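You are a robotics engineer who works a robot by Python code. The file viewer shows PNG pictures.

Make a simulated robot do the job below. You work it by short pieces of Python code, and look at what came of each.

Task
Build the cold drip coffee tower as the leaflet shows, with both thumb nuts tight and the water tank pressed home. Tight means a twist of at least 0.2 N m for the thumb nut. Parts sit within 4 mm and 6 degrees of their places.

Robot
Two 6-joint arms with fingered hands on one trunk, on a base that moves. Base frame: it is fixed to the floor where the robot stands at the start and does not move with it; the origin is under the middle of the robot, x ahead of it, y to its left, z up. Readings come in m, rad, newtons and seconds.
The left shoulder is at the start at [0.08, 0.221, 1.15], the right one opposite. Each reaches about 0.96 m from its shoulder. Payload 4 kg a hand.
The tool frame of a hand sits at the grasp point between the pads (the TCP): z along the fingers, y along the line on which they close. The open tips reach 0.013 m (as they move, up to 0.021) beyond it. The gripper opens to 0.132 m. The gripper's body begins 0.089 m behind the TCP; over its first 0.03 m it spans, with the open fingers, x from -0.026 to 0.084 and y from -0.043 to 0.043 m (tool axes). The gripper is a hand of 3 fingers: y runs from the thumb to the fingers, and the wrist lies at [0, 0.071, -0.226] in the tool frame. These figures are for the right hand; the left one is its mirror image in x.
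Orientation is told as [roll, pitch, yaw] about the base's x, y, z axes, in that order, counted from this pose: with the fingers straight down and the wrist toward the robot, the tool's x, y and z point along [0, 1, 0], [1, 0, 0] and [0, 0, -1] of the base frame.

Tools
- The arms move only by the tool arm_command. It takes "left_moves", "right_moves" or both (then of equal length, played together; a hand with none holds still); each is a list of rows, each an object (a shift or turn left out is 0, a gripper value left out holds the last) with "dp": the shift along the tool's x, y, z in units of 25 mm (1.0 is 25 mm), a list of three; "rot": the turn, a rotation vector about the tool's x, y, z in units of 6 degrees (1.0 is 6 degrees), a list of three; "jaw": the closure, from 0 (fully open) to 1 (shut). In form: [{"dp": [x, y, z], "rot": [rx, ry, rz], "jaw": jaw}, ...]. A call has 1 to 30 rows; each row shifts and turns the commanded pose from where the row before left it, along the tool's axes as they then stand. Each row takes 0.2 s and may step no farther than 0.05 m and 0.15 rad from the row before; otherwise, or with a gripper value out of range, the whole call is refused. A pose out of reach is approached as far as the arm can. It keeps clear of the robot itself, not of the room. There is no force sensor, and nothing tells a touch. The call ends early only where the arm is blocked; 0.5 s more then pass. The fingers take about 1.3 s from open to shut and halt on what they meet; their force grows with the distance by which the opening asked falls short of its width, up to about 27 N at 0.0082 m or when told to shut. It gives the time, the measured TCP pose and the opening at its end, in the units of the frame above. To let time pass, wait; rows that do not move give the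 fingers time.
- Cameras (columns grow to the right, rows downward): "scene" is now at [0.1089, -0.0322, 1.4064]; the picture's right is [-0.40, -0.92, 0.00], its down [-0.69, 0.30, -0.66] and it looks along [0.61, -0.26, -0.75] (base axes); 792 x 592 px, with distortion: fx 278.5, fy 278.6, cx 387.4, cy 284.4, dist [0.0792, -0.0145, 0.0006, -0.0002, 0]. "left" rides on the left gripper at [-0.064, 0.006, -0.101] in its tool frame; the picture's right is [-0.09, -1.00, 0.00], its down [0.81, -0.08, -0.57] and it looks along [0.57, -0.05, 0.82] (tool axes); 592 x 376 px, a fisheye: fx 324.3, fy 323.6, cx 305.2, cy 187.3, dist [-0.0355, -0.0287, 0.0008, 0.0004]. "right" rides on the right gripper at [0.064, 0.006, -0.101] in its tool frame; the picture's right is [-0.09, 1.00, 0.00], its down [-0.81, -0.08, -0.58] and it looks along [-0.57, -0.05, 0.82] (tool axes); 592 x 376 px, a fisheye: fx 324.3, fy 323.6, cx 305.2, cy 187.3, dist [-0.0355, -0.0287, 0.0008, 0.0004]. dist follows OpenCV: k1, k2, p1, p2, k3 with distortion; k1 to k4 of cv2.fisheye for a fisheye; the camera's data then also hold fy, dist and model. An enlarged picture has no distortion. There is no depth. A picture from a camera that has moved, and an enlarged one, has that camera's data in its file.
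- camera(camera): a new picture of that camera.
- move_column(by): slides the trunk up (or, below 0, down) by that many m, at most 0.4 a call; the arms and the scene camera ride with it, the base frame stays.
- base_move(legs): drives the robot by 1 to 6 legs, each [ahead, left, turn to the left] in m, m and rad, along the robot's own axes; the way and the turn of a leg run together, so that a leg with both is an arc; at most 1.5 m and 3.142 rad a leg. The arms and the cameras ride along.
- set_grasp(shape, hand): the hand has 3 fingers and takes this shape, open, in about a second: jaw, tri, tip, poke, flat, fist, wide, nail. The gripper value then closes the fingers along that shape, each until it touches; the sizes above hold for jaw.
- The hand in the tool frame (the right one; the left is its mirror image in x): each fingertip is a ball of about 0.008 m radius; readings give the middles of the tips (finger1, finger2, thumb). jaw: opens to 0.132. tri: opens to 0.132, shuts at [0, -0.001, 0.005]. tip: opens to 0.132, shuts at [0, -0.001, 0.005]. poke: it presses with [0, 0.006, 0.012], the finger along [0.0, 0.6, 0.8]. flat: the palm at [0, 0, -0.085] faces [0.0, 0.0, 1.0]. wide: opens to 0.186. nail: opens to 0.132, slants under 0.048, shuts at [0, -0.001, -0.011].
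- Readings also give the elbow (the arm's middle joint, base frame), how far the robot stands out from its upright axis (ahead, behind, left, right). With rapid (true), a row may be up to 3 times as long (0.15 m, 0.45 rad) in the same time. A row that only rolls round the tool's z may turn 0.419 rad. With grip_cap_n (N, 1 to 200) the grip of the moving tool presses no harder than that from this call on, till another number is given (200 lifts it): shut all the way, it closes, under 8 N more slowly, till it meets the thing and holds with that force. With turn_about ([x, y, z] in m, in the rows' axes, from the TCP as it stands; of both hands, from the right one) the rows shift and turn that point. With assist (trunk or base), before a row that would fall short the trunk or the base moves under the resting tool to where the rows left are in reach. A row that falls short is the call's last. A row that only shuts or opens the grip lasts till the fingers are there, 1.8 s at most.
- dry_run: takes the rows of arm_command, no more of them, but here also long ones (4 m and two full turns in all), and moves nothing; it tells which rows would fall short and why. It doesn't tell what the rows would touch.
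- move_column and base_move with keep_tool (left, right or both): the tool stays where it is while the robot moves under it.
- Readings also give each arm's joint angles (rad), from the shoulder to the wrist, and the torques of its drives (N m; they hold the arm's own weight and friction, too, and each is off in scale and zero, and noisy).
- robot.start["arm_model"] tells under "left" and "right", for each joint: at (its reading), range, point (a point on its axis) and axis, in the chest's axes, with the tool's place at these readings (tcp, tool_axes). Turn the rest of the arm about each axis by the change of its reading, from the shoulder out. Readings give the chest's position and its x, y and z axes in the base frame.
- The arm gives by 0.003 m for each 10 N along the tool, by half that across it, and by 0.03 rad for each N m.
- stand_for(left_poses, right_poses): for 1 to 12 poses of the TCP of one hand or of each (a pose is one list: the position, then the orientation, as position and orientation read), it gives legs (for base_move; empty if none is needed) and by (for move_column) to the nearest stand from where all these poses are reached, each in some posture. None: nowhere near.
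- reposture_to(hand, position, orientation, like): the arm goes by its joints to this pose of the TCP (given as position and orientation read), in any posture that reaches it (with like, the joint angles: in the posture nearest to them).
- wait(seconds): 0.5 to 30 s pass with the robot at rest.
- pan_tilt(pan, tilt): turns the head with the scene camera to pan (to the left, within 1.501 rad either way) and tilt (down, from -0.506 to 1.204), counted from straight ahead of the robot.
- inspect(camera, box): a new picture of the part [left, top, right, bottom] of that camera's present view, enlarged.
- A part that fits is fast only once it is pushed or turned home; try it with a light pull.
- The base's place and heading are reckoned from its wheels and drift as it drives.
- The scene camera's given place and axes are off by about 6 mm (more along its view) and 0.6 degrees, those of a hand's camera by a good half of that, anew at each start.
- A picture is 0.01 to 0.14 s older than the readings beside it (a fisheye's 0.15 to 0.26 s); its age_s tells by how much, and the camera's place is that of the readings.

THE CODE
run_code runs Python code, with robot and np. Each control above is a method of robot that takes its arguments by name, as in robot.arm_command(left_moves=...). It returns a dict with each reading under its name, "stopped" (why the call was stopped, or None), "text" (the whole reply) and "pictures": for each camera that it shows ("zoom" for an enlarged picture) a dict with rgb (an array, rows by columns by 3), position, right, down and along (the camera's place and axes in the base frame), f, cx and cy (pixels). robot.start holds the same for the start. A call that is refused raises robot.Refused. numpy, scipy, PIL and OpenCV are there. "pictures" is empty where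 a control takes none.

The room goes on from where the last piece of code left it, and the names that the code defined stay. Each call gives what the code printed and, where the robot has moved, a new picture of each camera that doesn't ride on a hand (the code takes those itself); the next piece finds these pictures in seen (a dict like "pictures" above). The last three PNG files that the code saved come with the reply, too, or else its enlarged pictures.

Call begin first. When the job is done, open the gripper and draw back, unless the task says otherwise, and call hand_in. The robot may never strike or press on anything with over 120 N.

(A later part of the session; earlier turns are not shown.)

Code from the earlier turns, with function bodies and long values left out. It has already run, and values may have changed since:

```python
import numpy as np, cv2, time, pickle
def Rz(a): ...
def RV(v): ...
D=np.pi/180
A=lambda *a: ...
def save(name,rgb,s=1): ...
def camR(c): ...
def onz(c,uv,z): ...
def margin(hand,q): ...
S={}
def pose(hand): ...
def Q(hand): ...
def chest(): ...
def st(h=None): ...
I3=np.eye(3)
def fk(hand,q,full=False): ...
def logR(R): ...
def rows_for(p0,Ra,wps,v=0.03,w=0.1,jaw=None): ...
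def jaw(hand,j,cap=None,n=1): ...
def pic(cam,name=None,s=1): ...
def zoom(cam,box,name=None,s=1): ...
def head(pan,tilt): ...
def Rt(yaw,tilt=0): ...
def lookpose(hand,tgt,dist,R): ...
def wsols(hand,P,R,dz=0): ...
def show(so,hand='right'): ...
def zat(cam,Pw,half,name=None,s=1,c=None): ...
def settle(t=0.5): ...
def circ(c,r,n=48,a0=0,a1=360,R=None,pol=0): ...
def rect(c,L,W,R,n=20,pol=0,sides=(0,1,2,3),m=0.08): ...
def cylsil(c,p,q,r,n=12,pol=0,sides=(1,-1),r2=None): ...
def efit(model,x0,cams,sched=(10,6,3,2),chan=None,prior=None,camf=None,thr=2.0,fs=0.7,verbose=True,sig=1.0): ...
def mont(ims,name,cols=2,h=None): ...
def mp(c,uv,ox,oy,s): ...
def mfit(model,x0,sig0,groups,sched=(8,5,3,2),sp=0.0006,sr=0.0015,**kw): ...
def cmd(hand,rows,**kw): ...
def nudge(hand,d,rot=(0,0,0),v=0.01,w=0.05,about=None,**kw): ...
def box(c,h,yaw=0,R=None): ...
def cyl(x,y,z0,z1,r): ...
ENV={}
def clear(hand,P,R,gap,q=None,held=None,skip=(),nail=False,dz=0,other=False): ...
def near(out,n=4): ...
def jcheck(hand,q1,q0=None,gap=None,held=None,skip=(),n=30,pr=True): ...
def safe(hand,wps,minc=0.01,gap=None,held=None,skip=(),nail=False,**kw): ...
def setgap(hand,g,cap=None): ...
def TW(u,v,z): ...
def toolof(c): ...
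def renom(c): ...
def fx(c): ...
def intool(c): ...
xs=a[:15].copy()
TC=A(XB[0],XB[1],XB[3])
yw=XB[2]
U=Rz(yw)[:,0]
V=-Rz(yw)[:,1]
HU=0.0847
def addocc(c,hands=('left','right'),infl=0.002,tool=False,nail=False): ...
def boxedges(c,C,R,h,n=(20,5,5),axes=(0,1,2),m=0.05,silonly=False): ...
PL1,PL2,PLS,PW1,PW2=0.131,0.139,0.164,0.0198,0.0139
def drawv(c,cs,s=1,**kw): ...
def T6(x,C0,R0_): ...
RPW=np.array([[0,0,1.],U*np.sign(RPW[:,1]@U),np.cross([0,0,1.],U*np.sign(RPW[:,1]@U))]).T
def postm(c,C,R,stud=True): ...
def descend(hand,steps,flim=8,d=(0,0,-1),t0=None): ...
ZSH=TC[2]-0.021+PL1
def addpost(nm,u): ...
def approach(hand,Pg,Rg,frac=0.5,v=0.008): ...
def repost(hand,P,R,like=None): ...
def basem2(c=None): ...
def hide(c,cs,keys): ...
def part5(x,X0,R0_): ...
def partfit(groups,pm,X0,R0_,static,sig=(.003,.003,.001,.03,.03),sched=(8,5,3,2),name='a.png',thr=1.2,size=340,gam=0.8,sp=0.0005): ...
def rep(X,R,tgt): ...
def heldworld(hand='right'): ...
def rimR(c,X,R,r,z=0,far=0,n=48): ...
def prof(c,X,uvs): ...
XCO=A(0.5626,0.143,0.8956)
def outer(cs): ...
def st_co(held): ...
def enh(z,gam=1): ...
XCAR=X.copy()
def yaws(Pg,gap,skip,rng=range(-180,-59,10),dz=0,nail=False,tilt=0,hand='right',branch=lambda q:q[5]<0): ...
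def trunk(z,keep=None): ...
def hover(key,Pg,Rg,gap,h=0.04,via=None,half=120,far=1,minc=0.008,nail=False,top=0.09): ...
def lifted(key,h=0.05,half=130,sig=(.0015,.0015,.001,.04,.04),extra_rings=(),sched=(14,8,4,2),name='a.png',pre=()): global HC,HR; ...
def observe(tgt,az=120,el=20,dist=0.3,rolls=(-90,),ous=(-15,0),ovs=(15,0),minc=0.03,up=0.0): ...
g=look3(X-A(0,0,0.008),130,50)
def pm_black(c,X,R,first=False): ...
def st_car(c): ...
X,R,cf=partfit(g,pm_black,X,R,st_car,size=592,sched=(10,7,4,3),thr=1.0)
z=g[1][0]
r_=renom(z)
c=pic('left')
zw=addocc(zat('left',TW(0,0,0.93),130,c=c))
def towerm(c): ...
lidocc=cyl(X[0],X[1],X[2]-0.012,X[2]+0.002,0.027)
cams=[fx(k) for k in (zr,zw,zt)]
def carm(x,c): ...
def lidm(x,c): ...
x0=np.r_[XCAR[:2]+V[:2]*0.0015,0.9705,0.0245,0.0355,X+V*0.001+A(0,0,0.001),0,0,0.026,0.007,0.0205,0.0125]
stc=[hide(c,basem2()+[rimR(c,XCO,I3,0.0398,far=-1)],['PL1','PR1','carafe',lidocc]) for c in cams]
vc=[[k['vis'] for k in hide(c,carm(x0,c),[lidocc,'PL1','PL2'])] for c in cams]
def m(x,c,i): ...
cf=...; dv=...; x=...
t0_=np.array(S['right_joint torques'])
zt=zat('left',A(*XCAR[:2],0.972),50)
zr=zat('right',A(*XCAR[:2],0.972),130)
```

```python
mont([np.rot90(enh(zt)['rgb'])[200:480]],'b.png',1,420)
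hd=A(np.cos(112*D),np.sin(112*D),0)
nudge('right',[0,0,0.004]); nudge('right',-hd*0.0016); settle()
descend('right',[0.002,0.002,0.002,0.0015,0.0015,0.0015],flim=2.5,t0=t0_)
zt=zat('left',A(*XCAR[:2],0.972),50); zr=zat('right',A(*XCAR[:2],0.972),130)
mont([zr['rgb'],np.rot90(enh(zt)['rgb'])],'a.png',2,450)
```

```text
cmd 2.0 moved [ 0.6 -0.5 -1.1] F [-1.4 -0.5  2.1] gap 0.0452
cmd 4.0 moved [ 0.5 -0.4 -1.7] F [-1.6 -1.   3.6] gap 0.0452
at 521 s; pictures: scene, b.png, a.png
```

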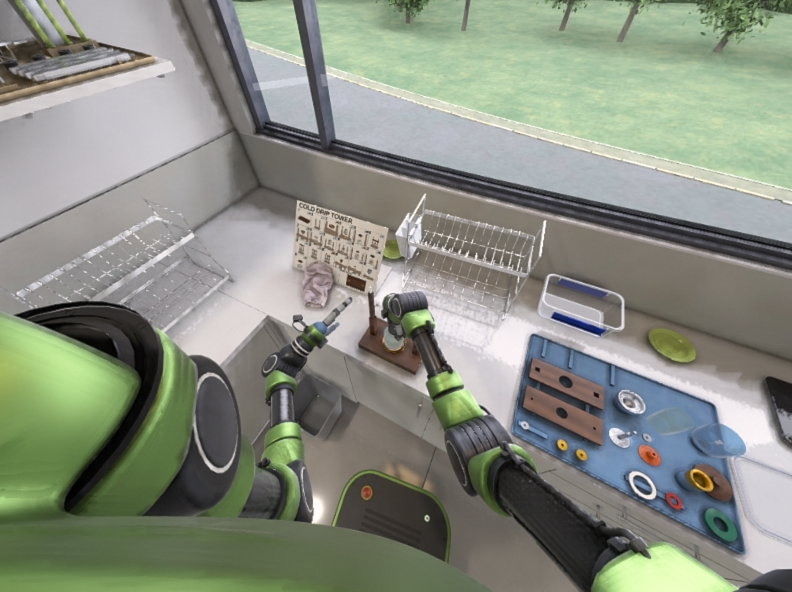

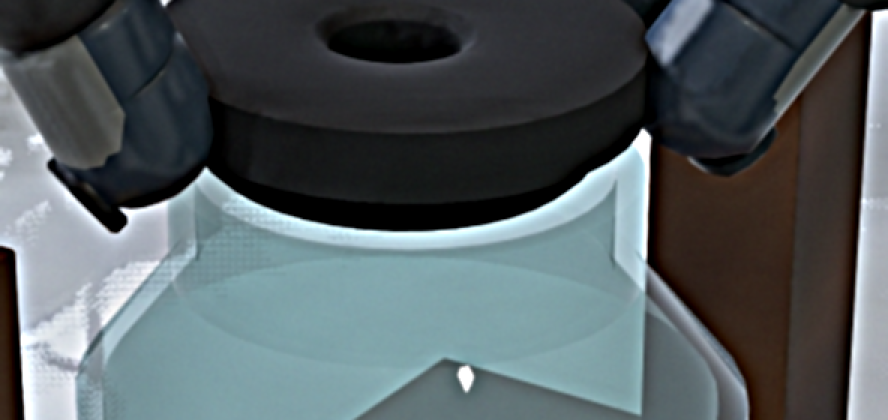

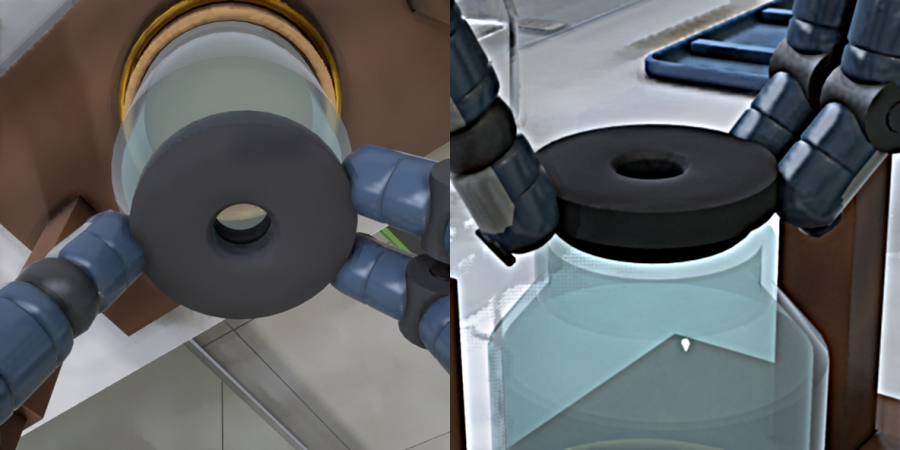

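```python
zt_contact=zt; zr_contact=zr
nudge('right',[0,0,0.017],v=0.004); settle()
zt=zat('left',A(*XCAR[:2],0.978),40); zr=zat('right',A(*XCAR[:2],0.972),110); zs=zat('scene',A(*XCAR[:2],0.972),22)
mont([enh(zr)['rgb'],np.rot90(enh(zt)['rgb']),enh(zs)['rgb'][:,100:692]],'a.png',3,520)
```

```text
at 523 s; pictures: scene, a.png
```

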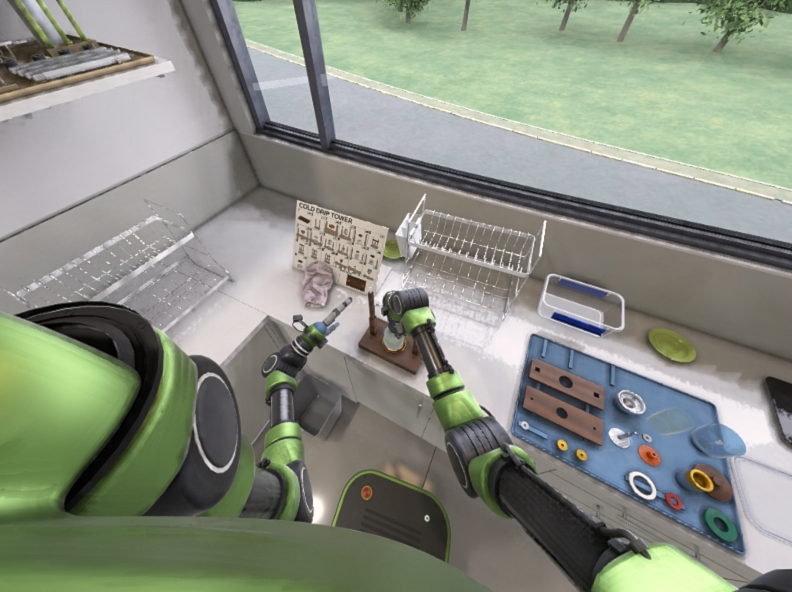

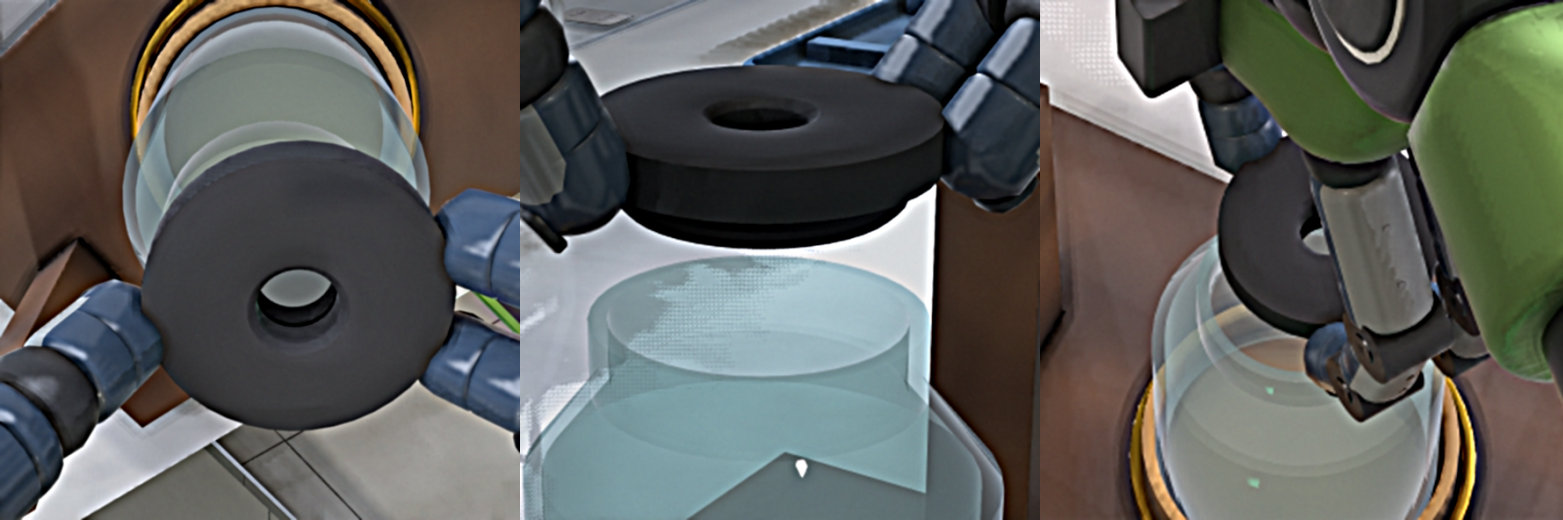

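```python
zw=addocc(zat('left',TW(0,0,0.93),130)); zr=addocc(zat('right',A(*XCAR[:2],0.96),150)); addocc(zt); addocc(zs)
X,R=heldworld(); lidocc=cyl(X[0],X[1],X[2]-0.012,X[2]+0.002,0.027)
cams=[fx(k) for k in (zr,zw,zt)]
def carm(x,c):
    Xc=A(x[0],x[1],x[2]); return [rimR(c,Xc,I3,x[3],far=1),rimR(c,Xc,I3,x[5],far=-1)]+cylsil(c,Xc-A(0,0,0.012),Xc-A(0,0,0.001),x[3],8)+cylsil(c,Xc-A(0,0,0.012),Xc-A(0,0,0.001),x[5],8)+cylsil(c,Xc-A(0,0,0.072),Xc-A(0,0,0.028),x[4],16)
def lidm(x,c):
    Xl,Rl=part5(x,np.zeros(3),I3); return [rimR(c,Xl,Rl,x[5],0,far=0),rimR(c,Xl,Rl,x[5],-x[6],far=-1),rimR(c,Xl,Rl,x[7],-x[8],far=-1)]
c=cams[2]; s=520/592; un=lambda u,v:(591-((v+0.5)/s-0.5),(u-520+0.5)/s-0.5)
print('rim centre by left',onz(c,[un(759,317)],0.9706),'lid',onz(c,[un(762,115)],X[2]),X)
x0=np.r_[XCO[:2]+V[:2]*0.0007,0.9706,0.0246,0.0355,0.0217,X,-0.0,-0.0,0.026,0.007,0.0200,0.0125]
stc=[hide(c,basem2()+[rimR(c,XCO,I3,0.0398,far=-1)],['PL1','PR1','carafe',lidocc]) for c in cams]
vc=[[k['vis'] for k in hide(c,carm(x0,c),[lidocc,'PL1','PL2'])] for c in cams]
def m(x,c,i):
    cs=carm(x[:6],c)
    for k,v in zip(cs,vc[i]): k['vis']=v
    l=lidm(x[6:],c)
    if i==0: l[2]['vis']=False
    return cs+l+stc[i]
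x,cf,dv=mfit(m,x0,[.003,.003,.001,.0005,.0005,.0005,.003,.003,.002,.05,.05,.001,.001,.002,.002],[[zr],[zw,zt]],(12,9,6,4,3),sp=0.0006,sr=0.001,thr=0.8)
print(x,(dv*1000).round(1)); mont([drawv(enh(cf[0]),m(x,cf[0],0)),np.rot90(drawv(enh(cf[2]),m(x,cf[2],2)))],'a.png',2,592)
b=rep(x[6:9],part5(x[6:],np.zeros(3),I3)[1],A(x[0],x[1],x[2]+x[12])); print((x[:2]-TC[:2])@U[:2],(x[:2]-TC[:2])@V[:2])
```

```text
rim centre by left [[0.5611 0.1478 0.9706]] lid [[0.5673 0.1313 0.9963]] [0.5618 0.1407 0.9963]
fit: inliers ['96/432 0.43', '162/432 0.27', '96/432 0.30']
[ 0.5621  0.1451  0.9693  0.0248  0.0358  0.0219  0.5632  0.14    0.997  -0.0289 -0.0177  0.0263  0.008   0.0204  0.0107] [[ 0.7  0.3  0.7  0.3 -0.3 -0.2]
 [-0.6  0.3 -0.   0.   0.7 -0.2]]
off u,v,z mm [-4.81  1.88 19.7 ] lean toward u,v deg [ 1.47 -1.27]
0.001406278737495018 -0.0011641237808466731
at 523 s; pictures: a.png
```

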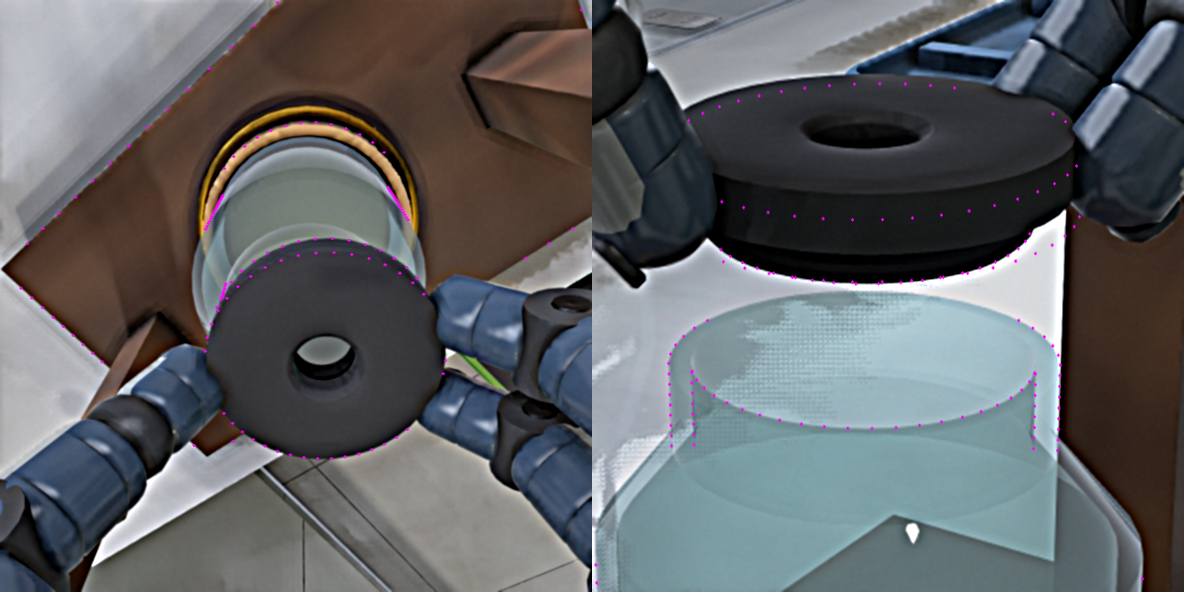

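```python
x1=x.copy(); x1[6:11]=[0.5630,0.1405,0.9995,0.01,0.0]; x1[11:]=[0.026,0.007,0.0195,0.0125]
x,cf,dv=mfit(m,x1,[.001,.001,.001,.0003,.0003,.0003,.003,.003,.002,.05,.05,.0005,.001,.002,.002],[[zr],[zw,zt]],(10,8,6,4,3),sp=0.0006,sr=0.001,thr=0.8)
print(x,(dv*1000).round(1)); mont([drawv(enh(cf[0]),m(x,cf[0],0)),np.rot90(drawv(enh(cf[2]),m(x,cf[2],2),gam=0.7))],'a.png',2,500)
b=rep(x[6:9],part5(x[6:],np.zeros(3),I3)[1],A(x[0],x[1],x[2]+x[12])); print((x[:2]-TC[:2])@U[:2],(x[:2]-TC[:2])@V[:2])
```

```text
fit: inliers ['104/432 0.25', '188/432 0.22', '131/432 0.18']
[ 0.5622  0.145   0.9692  0.0248  0.0357  0.0219  0.5639  0.139   0.9988  0.0008 -0.0177  0.0257  0.0077  0.02    0.0136] [[ 0.6  0.2  0.8  0.4 -0.5 -0.2]
 [-0.5  0.2 -0.2 -0.1  0.8 -0.1]]
off u,v,z mm [-5.63  2.61 21.93] lean toward u,v deg [-0.21 -0.99]
0.001347105367280514 -0.0010736855388999837
at 523 s; pictures: a.png
```

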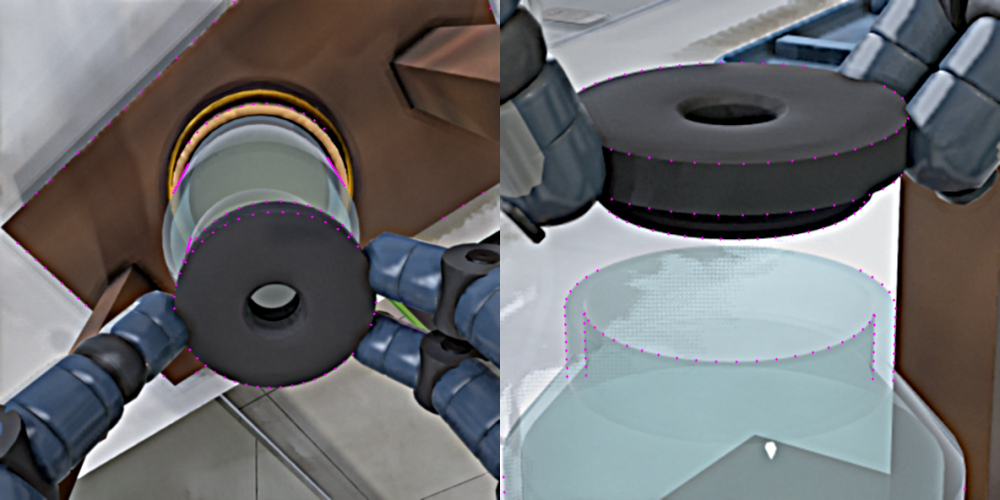

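```python
XL,RL=part5(x[6:],np.zeros(3),I3)
nudge('right',U*0.0048-V*0.0024+A(0,0,-0.013),np.cross(RL[:,2],[0,0,1]),v=0.004,about=XL); settle()
t0_=np.array(S['right_joint torques'])
descend('right',[0.002,0.002,0.002,0.002,0.0015,0.0015,0.0015],flim=2.5,t0=t0_)
zt=zat('left',A(*XCAR[:2],0.975),40); zr=zat('right',A(*XCAR[:2],0.972),130)
mont([zr['rgb'],np.rot90(enh(zt)['rgb'])],'a.png',2,450)
```

```text
cmd 2.0 moved [ 0.6 -1.7 -3. ] F [ 0.5  0.2 -1. ] gap 0.0452
cmd 4.0 moved [ 1.1 -1.4 -4.5] F [ 0.6  0.7 -1.7] gap 0.0452
cmd 6.0 moved [ 0.1 -1.8 -5.6] F [ 0.4  0.1 -0.5] gap 0.0452
cmd 8.0 moved [ 0.8  0.1 -8.6] F [ 0.1  0.2 -0.4] gap 0.0452
cmd 9.5 moved [-0.2 -1.  -9.6] F [ 0.5 -0.   2.3] gap 0.0452
cmd 11.0 moved [  1.3  -1.3 -10. ] F [-0.3 -1.5  4.7] gap 0.0452
at 530 s; pictures: scene, a.png
```

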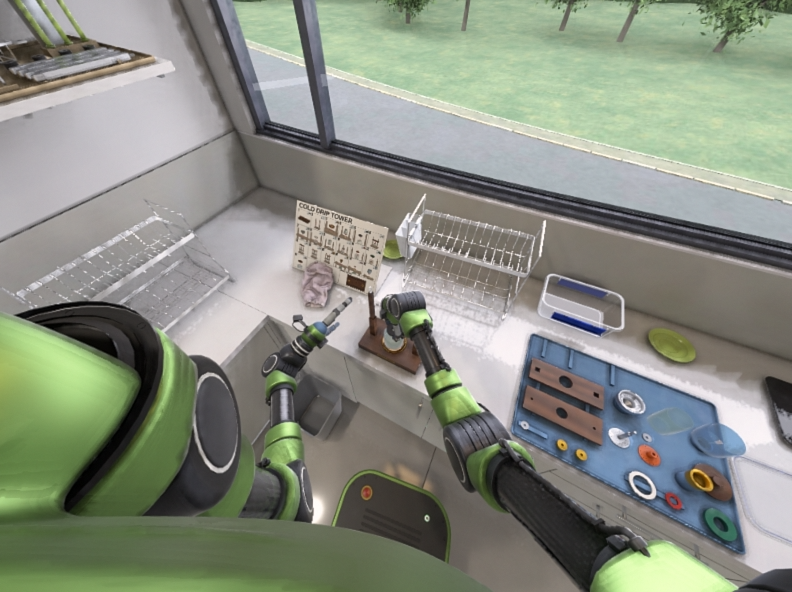

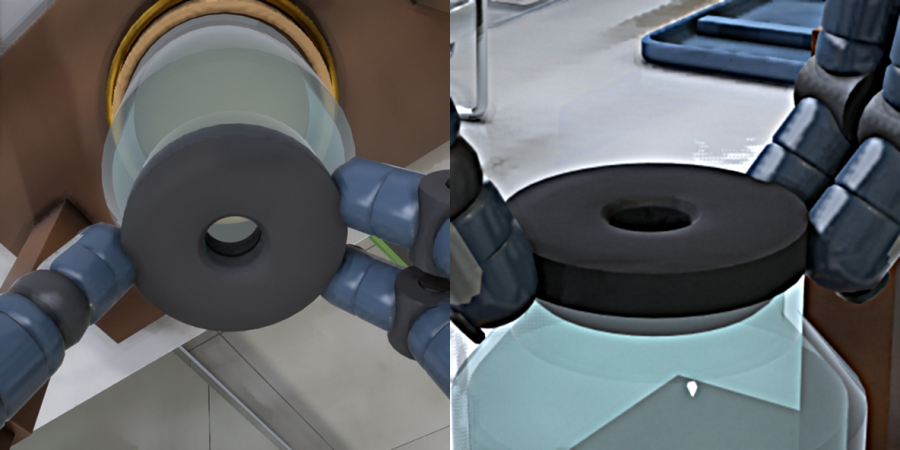

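```python
nudge('right',[0,0,0.002]); setgap('right',0.052); setgap('right',0.06); nudge('right',[0,0,0.025],v=0.008); settle()
zr=addocc(zat('right',A(*XCAR[:2],0.96),150)); zt=addocc(zat('left',A(*XCAR[:2],0.972),45)); zw=addocc(zat('left',TW(0,0,0.93),130))
def pm_black(c,X,R,first=False): return [rimR(c,X,R,0.0258,0,far=0 if c['cam']=='left' else 1),rimR(c,X,R,0.0258,-0.0077,far=-1)]
def st_b(c): return hide(c,basem2()+[rimR(c,XCO,I3,0.0398,far=-1)],['PL1','PR1','PL2','PR2','carafe','carafeN'])
X,R,cf=partfit([[zr],[zw,zt]],pm_black,A(0.5625,0.144,0.977),I3,st_b,sig=(.003,.003,.002,.02,.02),sched=(12,8,5,3),size=400,thr=0.8); rep(X,R,TW(0,0,0.977)); XBL=X.copy()
ENV['blid']=cyl(*X[:2],0.96,X[2],0.026)
p,R=pose('right'); safe('right',[(A(p[0],p[1],1.10),Rt(-130)),(A(p[0],p[1],1.20),Rt(-127))],minc=0.01,v=0.02)
```

```text
fit: inliers ['85/224 0.29', '106/224 0.38', '68/224 0.19']
cam shifts [[1.2, -1.0, 0.1], [-0.7, 0.4, -0.2]]
off u,v,z mm [ 1.24 -0.98  0.14] lean toward u,v deg [-0.12 -0.16]
path err 0.0000 margin 0.09 jump 0.05 minq1 0.43 q [-0.62  0.57  0.    1.63  0.19 -1.53  2.9 ] | PL2 20.3(thp0), PR2 20.8(f1p0), PL3 26.8(thp0), PR3 27.1(f1p0)
at 538 s; pictures: scene, a.png
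```

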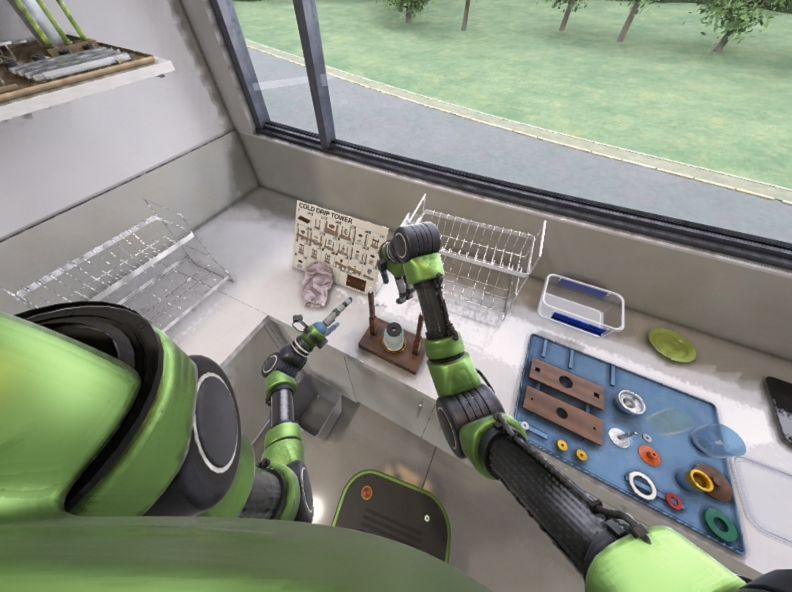

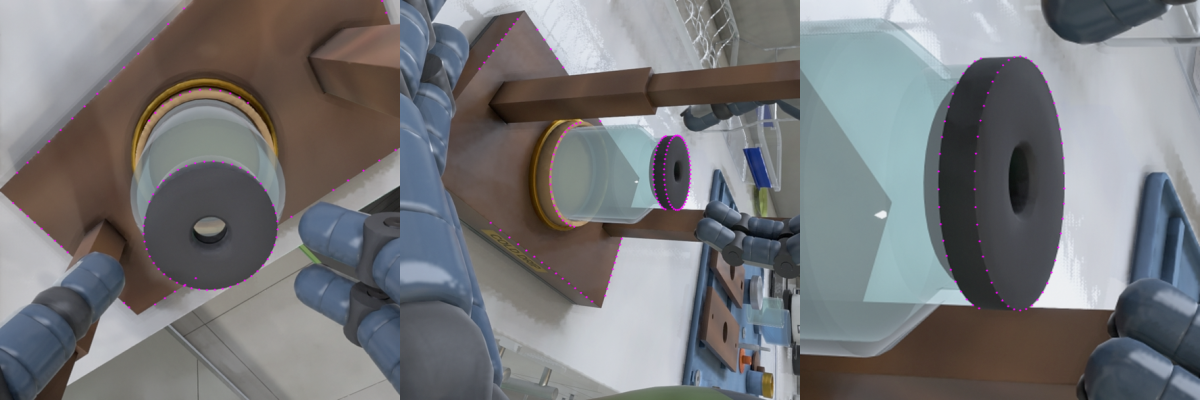

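```python
R=Rt(-115,55); Pp=lookpose('right',TW(0,0,1.10),0.30,R); print(Pp)
safe('right',[(Pp+A(0,0,0.03),R),(Pp,R)],minc=0.015); setgap('right',0.132)
observe(TW(0,0,1.10),(140,150),(10,18),0.36,rolls=(-90,-60,-30),ous=(-15,0,15),ovs=(0,15),minc=0.04); settle()
def postsfit(groups,name='a.png',x0=None,static=None,zsh=None):
    def PP(x,k): 
        Rr=RV(U*x[3*k]+V*x[3*k+1]+A(0,0,x[3*k+2]))@RPW; piv=TW(HU*(1-2*k),0,0.867); return piv+Rr[:,0]*(ZSH-0.867),Rr
    def m(x,c,i):
        cs=basem2()
        for k in (0,1):
            C,Rr=PP(x,k); cs+=postm(c,C,Rr)
            cs+=[rimR(c,C+Rr[:,0]*x[7],Rr[:,[1,2,0]],0.0025,far=1,n=8)]+boxedges(c,C+Rr[:,0]*x[6]/2,Rr,(x[6]/2,PW2/2,PW2/2),(2,4,4),axes=(1,2),m=0.25)[2:4]*0
        return cs
    x,cf,dv=mfit(m,np.r_[np.zeros(6) if x0 is None else x0,PL2,PLS],[.02]*6+[.001,.002],groups,(10,7,4,3,2),sp=0.0005,sr=0.0006,thr=1.0)
    tops=[]
    for k in (0,1):
        C,Rr=PP(x,k); t=C+Rr[:,0]*PL2; tops.append(t); d=t-TW(HU*(1-2*k),0,0); print('post',k,'top off u,v mm %.2f %.2f'%(d@U*1000,d@V*1000),'twist %.1f'%(x[3*k+2]/D))
    print(x[6:],(dv[:,:3]*1000).round(1).tolist())
    if name: mont([drawv(c,m(x,c,i)) for i,c in enumerate(cf)],name,3,430)
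    return tops,x
g=[[addocc(zat('right',TW(0,0,1.03),170))],[addocc(zat('left',TW(0,0,1.02),170)),addocc(zat('left',TW(HU,0,1.13),35)),addocc(zat('left',TW(-HU,0,1.13),35))],[addocc(zat('scene',TW(0,0,1.02),70))]]
TOPS,xpo=postsfit(g)
```

```text
[0.5072 0.1596 1.2708]
path err 0.0000 margin 0.12 jump 0.05 minq1 0.36 q [-1.04  0.36  0.    1.91 -0.63 -1.32  2.52] | PL3 56.7(thd0), PR3 60.9(f1d0), PL2 74.4(thd0), PR2 77.3(f1d0)
0.50 (np.int64(140), np.int64(10), np.float64(0.36), -90, 0, 0) [0.413 0.327 1.142] [ 1.01 -0.44  0.    1.86  2.13 -1.51  1.14] otherarm 101.3(elbow/elbow), PL3 172.6(thd0)
path err 0.0000 margin 0.50 jump 0.06 minq1 -0.44 q [ 1.01 -0.44  0.    1.86  2.13 -1.51  1.14] | PL2 60.0(thd0), PL3 67.0(thd0), otherarm 101.3(elbow/elbow), PL1 106.7(f1d0)
fit: inliers ['357/616 0.36', '304/616 0.24', '21/616 0.63', '21/616 0.35', '316/616 0.27']
post 0 top off u,v mm -0.55 0.54 twist 0.4
post 1 top off u,v mm -0.31 -0.23 twist 0.2
[0.139  0.1641] [[-0.1, -0.4, -0.1], [-0.5, 0.0, -0.7], [-0.9, 0.0, 1.9]]
at 544 s; pictures: scene, a.png
```

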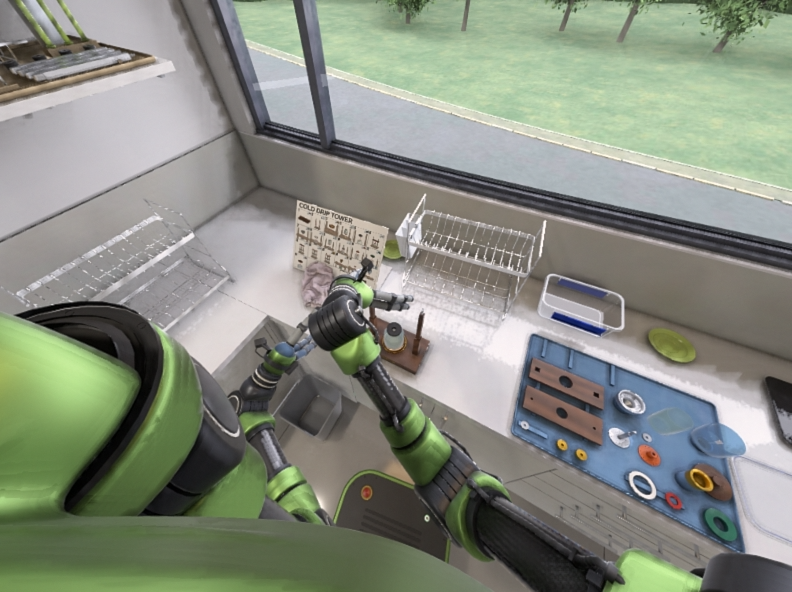

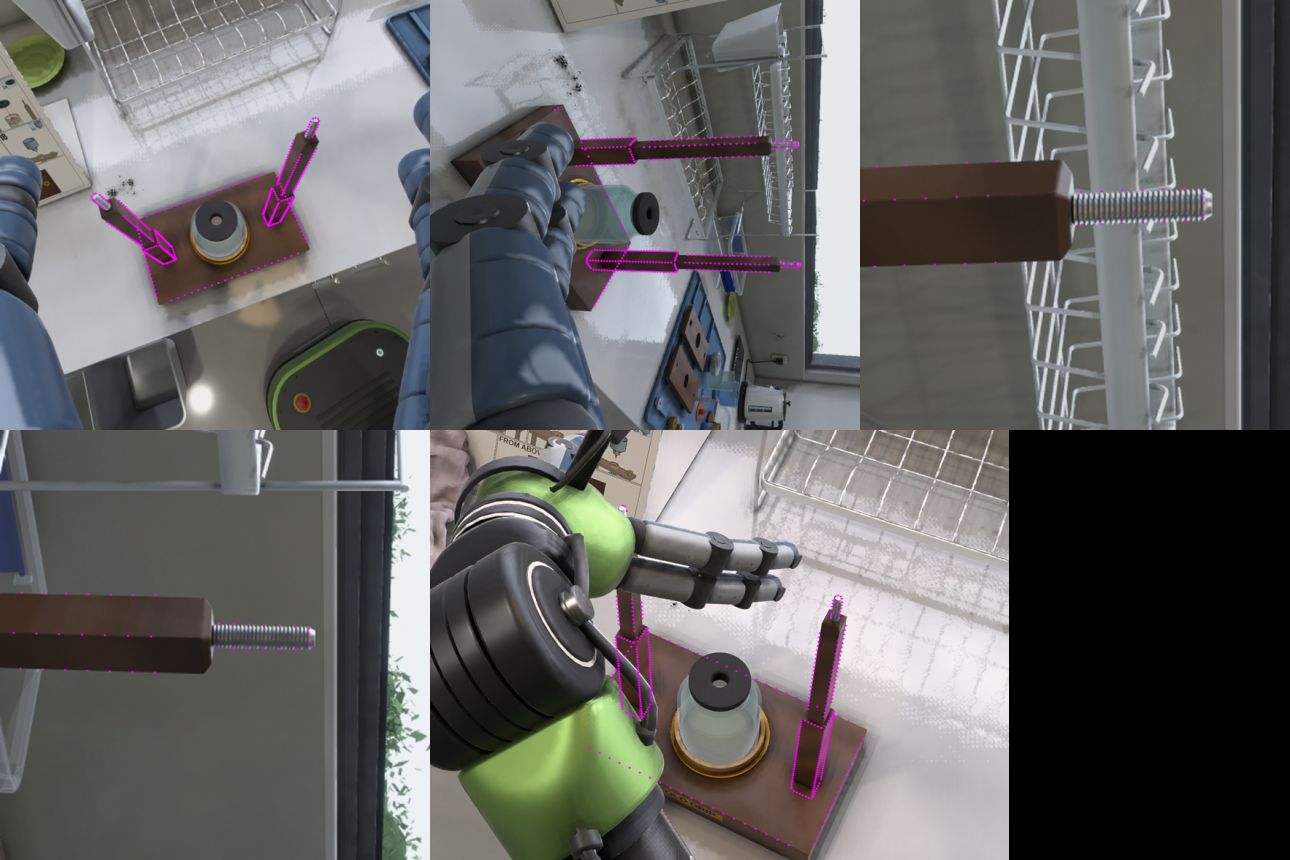

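```python
s=430/592; cl=fx(g[1][1]); print(prof(cl,TOPS[0],[mp(None,u,860,0,s)[1] for u in [(1060,210),(1073,208),(1205,205),(1213,205)]]))
cl=fx(g[1][2]); print(prof(cl,TOPS[1],[mp(None,u,0,430,s)[1] for u in [(203,635),(213,637),(315,639)]]))
def shelfpose(k,off=0.025):
    x,y,a=xs[3*k:3*k+3]; z=xs[6+k]; R=Rz(a); return A(x,y,z),R
XS,RS=shelfpose(0); Rg=Rt(xs[2]/D+90); Pg=XS+RS[:,0]*0.025+A(0,0,-0.006+0.005)
setgap('right',0.084)
safe('right',[(A(0.58,-0.1,1.27),Rt(-130,40)),(A(0.60,-0.33,1.12),Rt(-160,10)),(Pg+A(0,0,0.10),Rg),(Pg+A(0,0,0.04),Rg)],minc=0.012); settle(); head(-0.3,0.9)
c=pic('right'); z=addocc(fx(zat('right',XS,188,c=c)),('right',))
def shelfm(k,X,R,c=None):
    cs=rect(X,xs[8],xs[9],R,24,0)+[circ(X,xs[11+k],30,R=R)]
    for s in(1,-1):
        h=X+R[:,0]*s*xs[10]
        cs+=rect(h,xs[13],xs[13],R,6,0,m=0.15) if k==0 else [circ(h,xs[14],16,R=R)]
    return cs
y=efit(lambda y,c,i:shelfm(0,XS+A(y[0],y[1],0),Rz(y[2])@RS),np.zeros(3),[z],(8,5,3,2),prior=[.003,.003,.02]); print(y*1000)
Pg=Pg+A(y[0],y[1],0); tips=Pg+np.array(S['right_fingertips'])@Rg.T
save('a.png',drawv(z,shelfm(0,XS+A(y[0],y[1],0),Rz(y[2])@RS)+[circ(t,0.008,16) for t in tips],0.85))
print(near(clear('right',Pg,Rg,0.084)))
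```

```text
[[0.0002, 1.1278], [0.0005, 1.1303], [0.0001, 1.1549], [0.0, 1.1564]]
[[0.0005, 1.1278], [0.0, 1.1304], [0.0001, 1.1561]]
path err 0.0000 margin 0.09 jump 0.07 minq1 0.21 q [ 0.37  0.31  0.    1.17  0.17 -0.81  2.87] | mid 27.8(f2d0), top 32.5(f1d0), tray 47.1(f1d0), counter 49.6(f1d0)
fit: inliers ['110/174 0.13']
[ 0.1946  1.9717 -0.7938]
mid 3.8(f2d0), tray 7.1(f1d0), top 8.8(f1d), counter 9.6(f1d0)
at 555 s; pictures: scene, a.png
```

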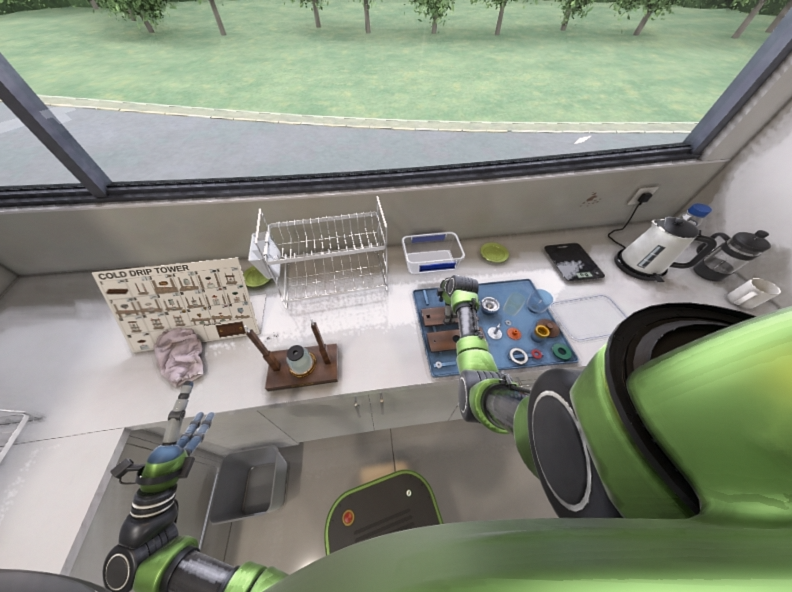

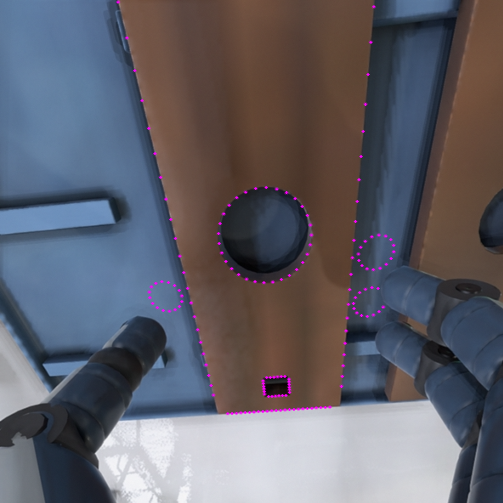

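```python
PL2=1.1303-ZSH; PLS=1.1562-ZSH; addpost('PL',HU); addpost('PR',-HU)
XS=XS+A(y[0],y[1],0)
c=approach('right',Pg,Rg)
jaw('right',1,cap=6); jaw('right',1,cap=22); settle(); print(S['right_finger_gap'],S['right_fingertips'])
pg,Rg2=toolof(pic('right'))
nudge('right',[0,0,0.012],v=0.004); nudge('right',[0,0,0.07],v=0.012); settle(); ENV.pop('mid')
HC,HR=Rg2.T@(XS-pg),Rg2.T@RS
def inhand_shelf(k):
    global HC,HR
    zs=[addocc(intool(zoom('right',b)),tool=True) for b in ([160,0,440,280],[200,176,400,376])]
    y=efit(lambda y,c,i:shelfm(k,*T6(y,HC,HR)),np.zeros(6),zs,(12,8,5,3,2),prior=[.002]*3+[.03]*3); print(y*1000); HC,HR=T6(y,HC,HR); print(HC,'\n',HR)
    mont([drawv(z,shelfm(k,HC,HR)) for z in zs],'a.png',2,400)
inhand_shelf(0)
def heldshelf(t=0.012): return np.array([np.r_[HC+HR@A(a,b,-t/2),0.008] for a in np.linspace(-0.098,0.098,11) for b in (-0.031,0,0.031)])
def shelf_at(X): 
    R=Rz(yw)@HR.T; return np.array(X)-R@HC,R
P1,R1=A(0.62,-0.30,1.12),Rt(-160,0)
for Pq,Rq in [(A(0.6,-0.15,1.15),Rt(160,0)),(A(0.6,-0.1,1.17),Rt(165,0))]:
    q0=[q for q in wsols('right',P1,R1) if q[5]<0][0]
    for q in wsols('right',Pq,Rq):
        d,Rs=jcheck('right',q,q0=q0,held=heldshelf()); print(q.round(2),'max tilt',max(np.arccos((R@HR)[2,2]) for R in Rs)/D)
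for z in (1.175,1.13,0.9895+0.012):
    print(z,show(wsols('right',*shelf_at(TW(0,0,z)))))
```

```text
left to go [-2.1 -1.7  0.5] [-0.02 -0.46  0.17]
0.0694 [[0.012, 0.0433, 0.0045], [-0.0116, 0.044, 0.0049], [0.0002, -0.0436, 0.0038]]
fit: inliers ['52/174 0.61', '44/174 0.34']
[  0.9105  -0.8693   1.3146   3.2507 -32.7203   2.9701]
[ 0.0278  0.0008 -0.0005] 
 [[-0.9994 -0.0004  0.0337]
 [ 0.0001  0.9999  0.0133]
 [-0.0337  0.0133 -0.9993]]
joint path | rack 9.9(held), PR2 105.4(held), PR3 111.9(held), PR1 170.1(held)
[-0.21  0.33  0.    1.85 -0.35 -1.57 -2.69] max tilt 74.42786805805649
joint path | rack 14.5(held), PR2 124.2(held), PR3 129.5(held), PR1 194.6(held)
[-0.21  0.33  0.    1.85  2.79  1.57  0.45] max tilt 82.96093906760485
joint path | rack 10.7(held), PR2 74.9(held), PR3 78.8(held), PR1 162.0(held)
[-0.3   0.38  0.    1.84 -0.35 -1.61 -2.7 ] max tilt 74.44438983514878
joint path | rack 14.5(held), PR3 82.0(held), PR2 82.5(held), PR1 186.4(held)
[-0.3   0.38  0.    1.84  2.79  1.61  0.44] max tilt 84.10985222643417
1.175 [([-0.77, 0.68, 0.0, 1.35, -0.56, -1.6, -2.35], 0.41), ([-0.77, 0.68, 0.0, 1.35, 2.58, 1.6, 0.79], 0.28)]
1.13 [([-0.77, 0.64, 0.0, 1.28, -0.56, -1.51, -2.29], 0.5), ([-0.77, 0.64, 0.0, 1.28, 2.58, 1.51, 0.85], 0.28)]
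1.0015 [([-0.77, 0.61, 0.0, 0.96, -0.6, -1.21, -2.1], 0.8), ([-0.77, 0.61, 0.0, 0.96, 2.54, 1.21, 1.05], 0.32)]
at 564 s; pictures: scene, a.png
```

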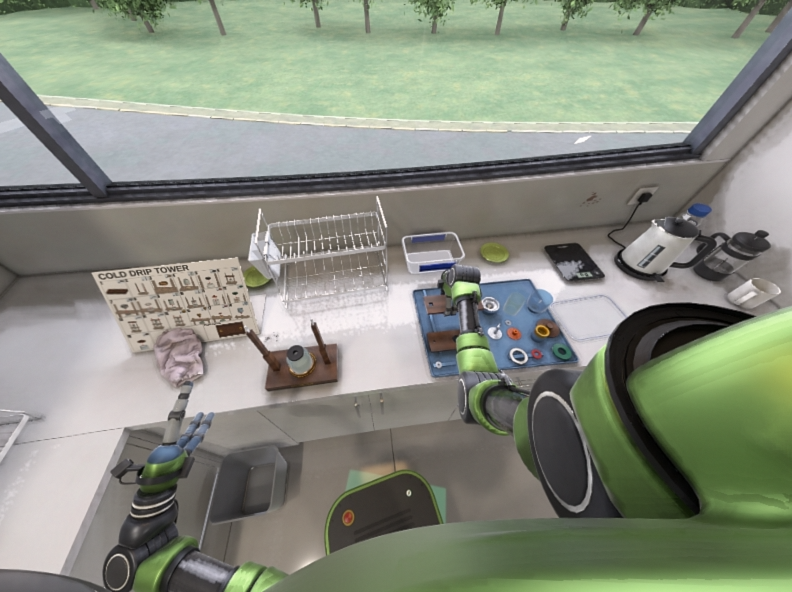

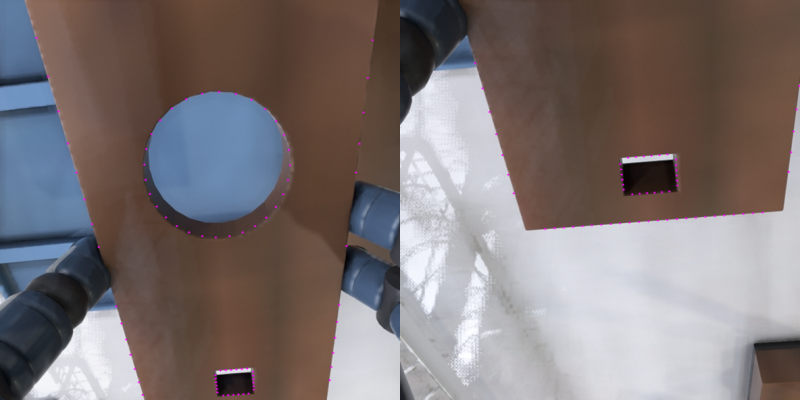

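```python
hs_=heldshelf()
best=[]
for P1,R1 in [(A(0.54,-0.45,1.12),Rt(-165,0)),(A(0.50,-0.42,1.13),Rt(-165,0))]:
  for Pq,Rq in [(A(0.52,-0.33,1.13),Rt(140,0)),(A(0.50,-0.25,1.13),Rt(150,0))]:
    q0=[q for q in wsols('right',P1,R1) if q[5]<0]; q1=[q for q in wsols('right',Pq,Rq) if q[5]<0]
    if q0 and q1:
        d,_=jcheck('right',q1[0],q0=q0[0],held=hs_); best.append((d,P1,R1,Pq,Rq,q1[0])); print(margin('right',q0[0]),margin('right',q1[0]))
best.sort(key=lambda b:-b[0]); d,P1,R1,Pq,Rq,q1=best[0]
assert d>0.06
safe('right',[(P1,R1)],held=hs_,minc=0.03)
repost('right',Pq,Rq,q1); settle(); st('right')
inhand_shelf(0)
```

```text
joint path | rack 85.4(held), filter 172.8(held), tube 187.6(held), top 189.8(held)
0.417700715002731 0.2877993598755504
joint path | rack 71.0(held), filter 172.8(held), tube 187.6(held), top 192.9(held)
0.417700715002731 0.28854243183191564
joint path | rack 103.2(held), filter 178.3(held), top 192.1(held), rimL 204.0(held)
0.3541443973056426 0.2877993598755504
joint path | rack 92.5(held), filter 178.3(held), PR2 191.2(held), top 195.5(held)
0.3541443973056426 0.28854243183191564
path err 0.0000 margin 0.13 jump 0.08 minq1 0.18 q [ 0.56  0.19  0.    2.    0.49 -1.65  2.5 ] | funnel 64.6(held), filter 67.8(held), top 87.5(held), rimL 99.9(held)
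Traceback (most recent call last):
  File "code98", line 11, in <module>
    repost('right',Pq,Rq,q1); settle(); st('right')
    ~~~~~~^^^^^^^^^^^^^^^^^^
Refused: it found no way there; nothing moved
at 566 s; pictures: scene
```

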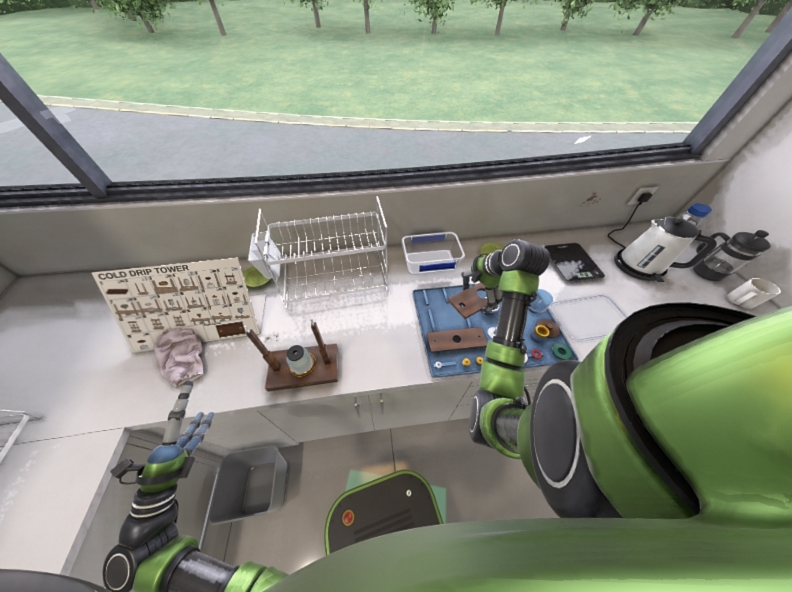

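```python
lib=r'''
def jpath(hand,q1,held=None,minc=0.03,w=0.1,go=True):
    "follow a straight joint path with Cartesian rows"
    d,_=jcheck(hand,q1,held=held)
    if d<minc: raise RuntimeError('joint path too close')
    q0=Q(hand); q1=np.array(q1); n=int(np.ceil(np.abs(q1-q0).sum()/w)); c,M=chest(); p,R=pose(hand); p0,Rm=fk(hand,q0); dp=p-(c+M@p0); dR=(M@Rm).T@R
    wps=[]
    for t in np.arange(1,n+1)/n:
        a,b=fk(hand,q0*(1-t)+q1*t); wps.append((c+M@a+dp,M@b@dR))
    for k in range(0,len(wps),24):
        rows,_=rows_for(*pose(hand),wps[k:k+24],0.04,0.14)
        t=robot.dry_run(**{hand+'_moves':rows[:30]})['text']
        if not t.startswith('every row'): raise RuntimeError('dry run: '+t)
        if not go: return
        r=cmd(hand,rows)
        if r['stopped']: raise RuntimeError('stopped')
    print('q',Q(hand),'aim',q1.round(3))
'''
open('lib16.py','w').write(lib); exec(lib)
jpath('right',q1,held=hs_); settle(); st('right')
inhand_shelf(0)
```

```text
joint path | rack 103.0(held), filter 179.4(held), top 190.5(held), rimL 202.3(held)
q [ 0.173  0.141  0.     2.063 -0.328 -1.581 -2.721] aim [ 0.164  0.134  0.     2.069 -0.338 -1.578 -2.714]
right [0.52211, -0.33021, 1.1291] [-0.001, -0.005, 2.44739] gap 0.0688 q [0.173, 0.141, 0.0, 2.063, -0.328, -1.58, -2.721]
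t 581.6 base [0.0018, 0.0001, 0.013] chest [0.00491, -0.0017, 1.5486] stopped None
fit: inliers ['53/174 0.67', '42/174 0.36']
[-0.0373  0.026   0.29   -2.0644 -5.6457  1.404 ]
[ 0.0278  0.0008 -0.0002] 
 [[-0.9992 -0.0018  0.0393]
 [-0.0014  0.9999  0.0113]
 [-0.0393  0.0112 -0.9992]]
at 582 s; pictures: scene, a.png
```

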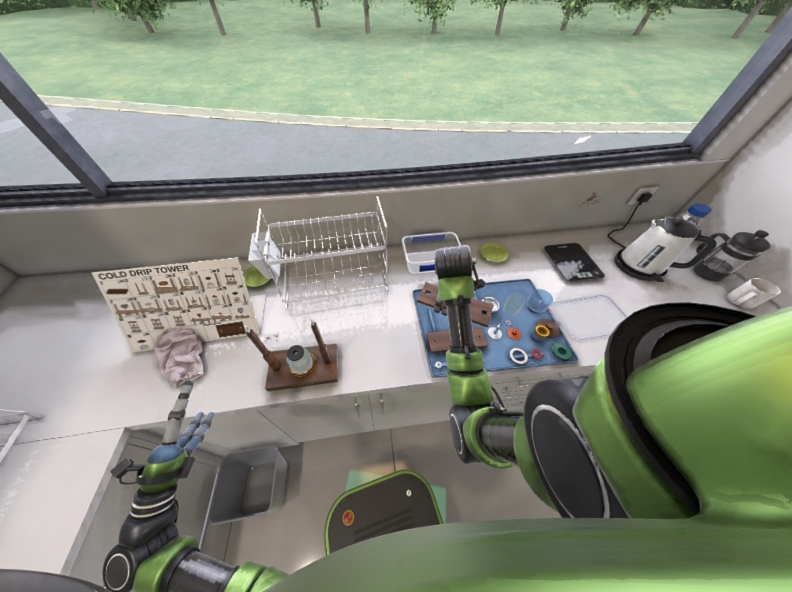

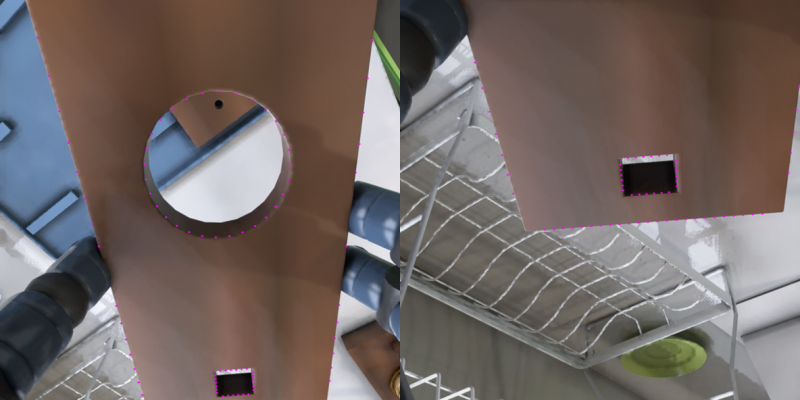

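```python
hs_=heldshelf(); dT=(TOPS[0]+TOPS[1])/2-TW(0,0,0); dT[2]=0
safe('right',[(A(0.55,-0.12,1.20),Rt(158)),shelf_at(TW(-0.08,0,1.205)+dT),shelf_at(TW(0,0,1.205)+dT),shelf_at(TW(0,0,1.177)+dT)],held=hs_,minc=0.004,v=0.02); head(0.3,0.85); settle()
STH=[0.012,0.010]
def shelf3(k,X,R,c,t=None):
    t=STH[k] if t is None else t; above=bool((c['position']-X)@R[:,2]>0.01)
    cs=boxedges(c,X-R[:,2]*t/2,R,(xs[8]/2,xs[9]/2,t/2),(24,10,2),axes=(0,1))
    hs=[circ(X,xs[11+k],30,R=R)]
    for s in(1,-1):
        h=X+R[:,0]*s*xs[10]; hs+=rect(h,xs[13],xs[13],R,6,0,m=0.15) if k==0 else [circ(h,xs[14],16,R=R)]
    for q in hs: q['vis']=above
    return cs+hs
def postsm(c,x):
    cs=[]
    for k in (0,1):
        Rr=RV(U*x[3*k]+V*x[3*k+1]+A(0,0,x[3*k+2]))@RPW; C=TW(HU*(1-2*k),0,0.867)+Rr[:,0]*(ZSH-0.867); cs+=postm(c,C,Rr)
    return cs
def tops_of(x): return [TW(HU*(1-2*k),0,0.867)+(RV(U*x[3*k]+V*x[3*k+1])@A(0,0,1))*(1.14-0.867) for k in (0,1)]
def shelffit(k,g,X,R,xpo,name='a.png',sig=(.002,.002,.002,.02,.02,.01),sp_=0.002,sched=(10,7,4,3,2),occ=('carafe','blid'),stat=None):
    cams=[fx(c) for gg in g for c in gg]; sb=box(X-R[:,2]*STH[k]/2,(xs[8]/2,xs[9]/2,STH[k]/2),R=R)
    vp=[[q['vis'] for q in hide(c,postsm(c,xpo),[sb]+list(occ))] for c in cams]; stc=[hide(c,basem2()+(stat(c) if stat else []),[sb,'PL1','PR1']+list(occ)) for c in cams]
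    vs=[[q.get('vis',True) for q in hide(c,shelf3(k,X,R,c),['PL2','PR2'])] for c in cams]
    def m(x,c,i):
        a=shelf3(k,*T6(x[:6],X,R),c); b=postsm(c,x[6:12])
        for q,v in zip(a+b,vs[i]+vp[i]): q['vis']=v
        return a+b+stc[i]
    x,cf,dv=mfit(m,np.r_[np.zeros(6),xpo[:6]],list(sig)+[sp_]*6,g,sched,sp=0.0005,sr=0.0006,thr=1.0)
    X,R=T6(x[:6],X,R); tp=tops_of(x[6:12]); ds=[]
    for j,s in enumerate((1,-1)):
        d=X+R[:,0]*s*xs[10]-tp[j]; ds.append(d); print('hole',j,'off u,v mm %.2f %.2f'%(d@U*1000,d@V*1000),'top z %.4f'%(d[2]+tp[j][2]))
    print('lean u,v deg',(A(R[:,2]@U,R[:,2]@V)/D).round(2),'cams',(dv[:,:3]*1000).round(1).tolist())
    if name: mont([drawv(c,m(x,c,i)) for i,c in enumerate(cf)],name,3,430)
    return X,R,x[6:12],ds
def shelflook(z):
    return [[addocc(zoom('right',[140,0,460,320])),addocc(zat('right',TW(HU,0,z),50))],[addocc(zat('left',TW(0,0,z-0.06),170)),addocc(zat('left',TW(HU,0,z),45)),addocc(zat('left',TW(-HU,0,z),45))],[addocc(zat('scene',TW(0,0,z-0.04),75))]]
g=shelflook(1.16); X,R,xpo,ds=shelffit(0,g,*heldworld(),xpo[:6])
```

```text
path err 0.0000 margin 0.22 jump 0.08 minq1 0.15 q [-0.77  0.68  0.    1.36 -0.56 -1.61 -2.36] | PR3 7.1(held), PL3 7.3(held), PL2 32.7(held), PR2 32.7(held)
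fit: inliers ['54/814 0.72', '11/814 0.96', '344/814 0.26', '29/814 0.18', '39/814 0.11', '291/814 0.40']
hole 0 off u,v mm -0.50 -1.08 top z 1.1735
hole 1 off u,v mm -0.96 0.20 top z 1.1733
lean u,v deg [-0.08  0.  ] cams [[0.5, -0.8, -1.8], [-0.8, 0.4, 0.4], [-1.0, 0.5, 1.2]]
at 591 s; pictures: scene, a.png
```

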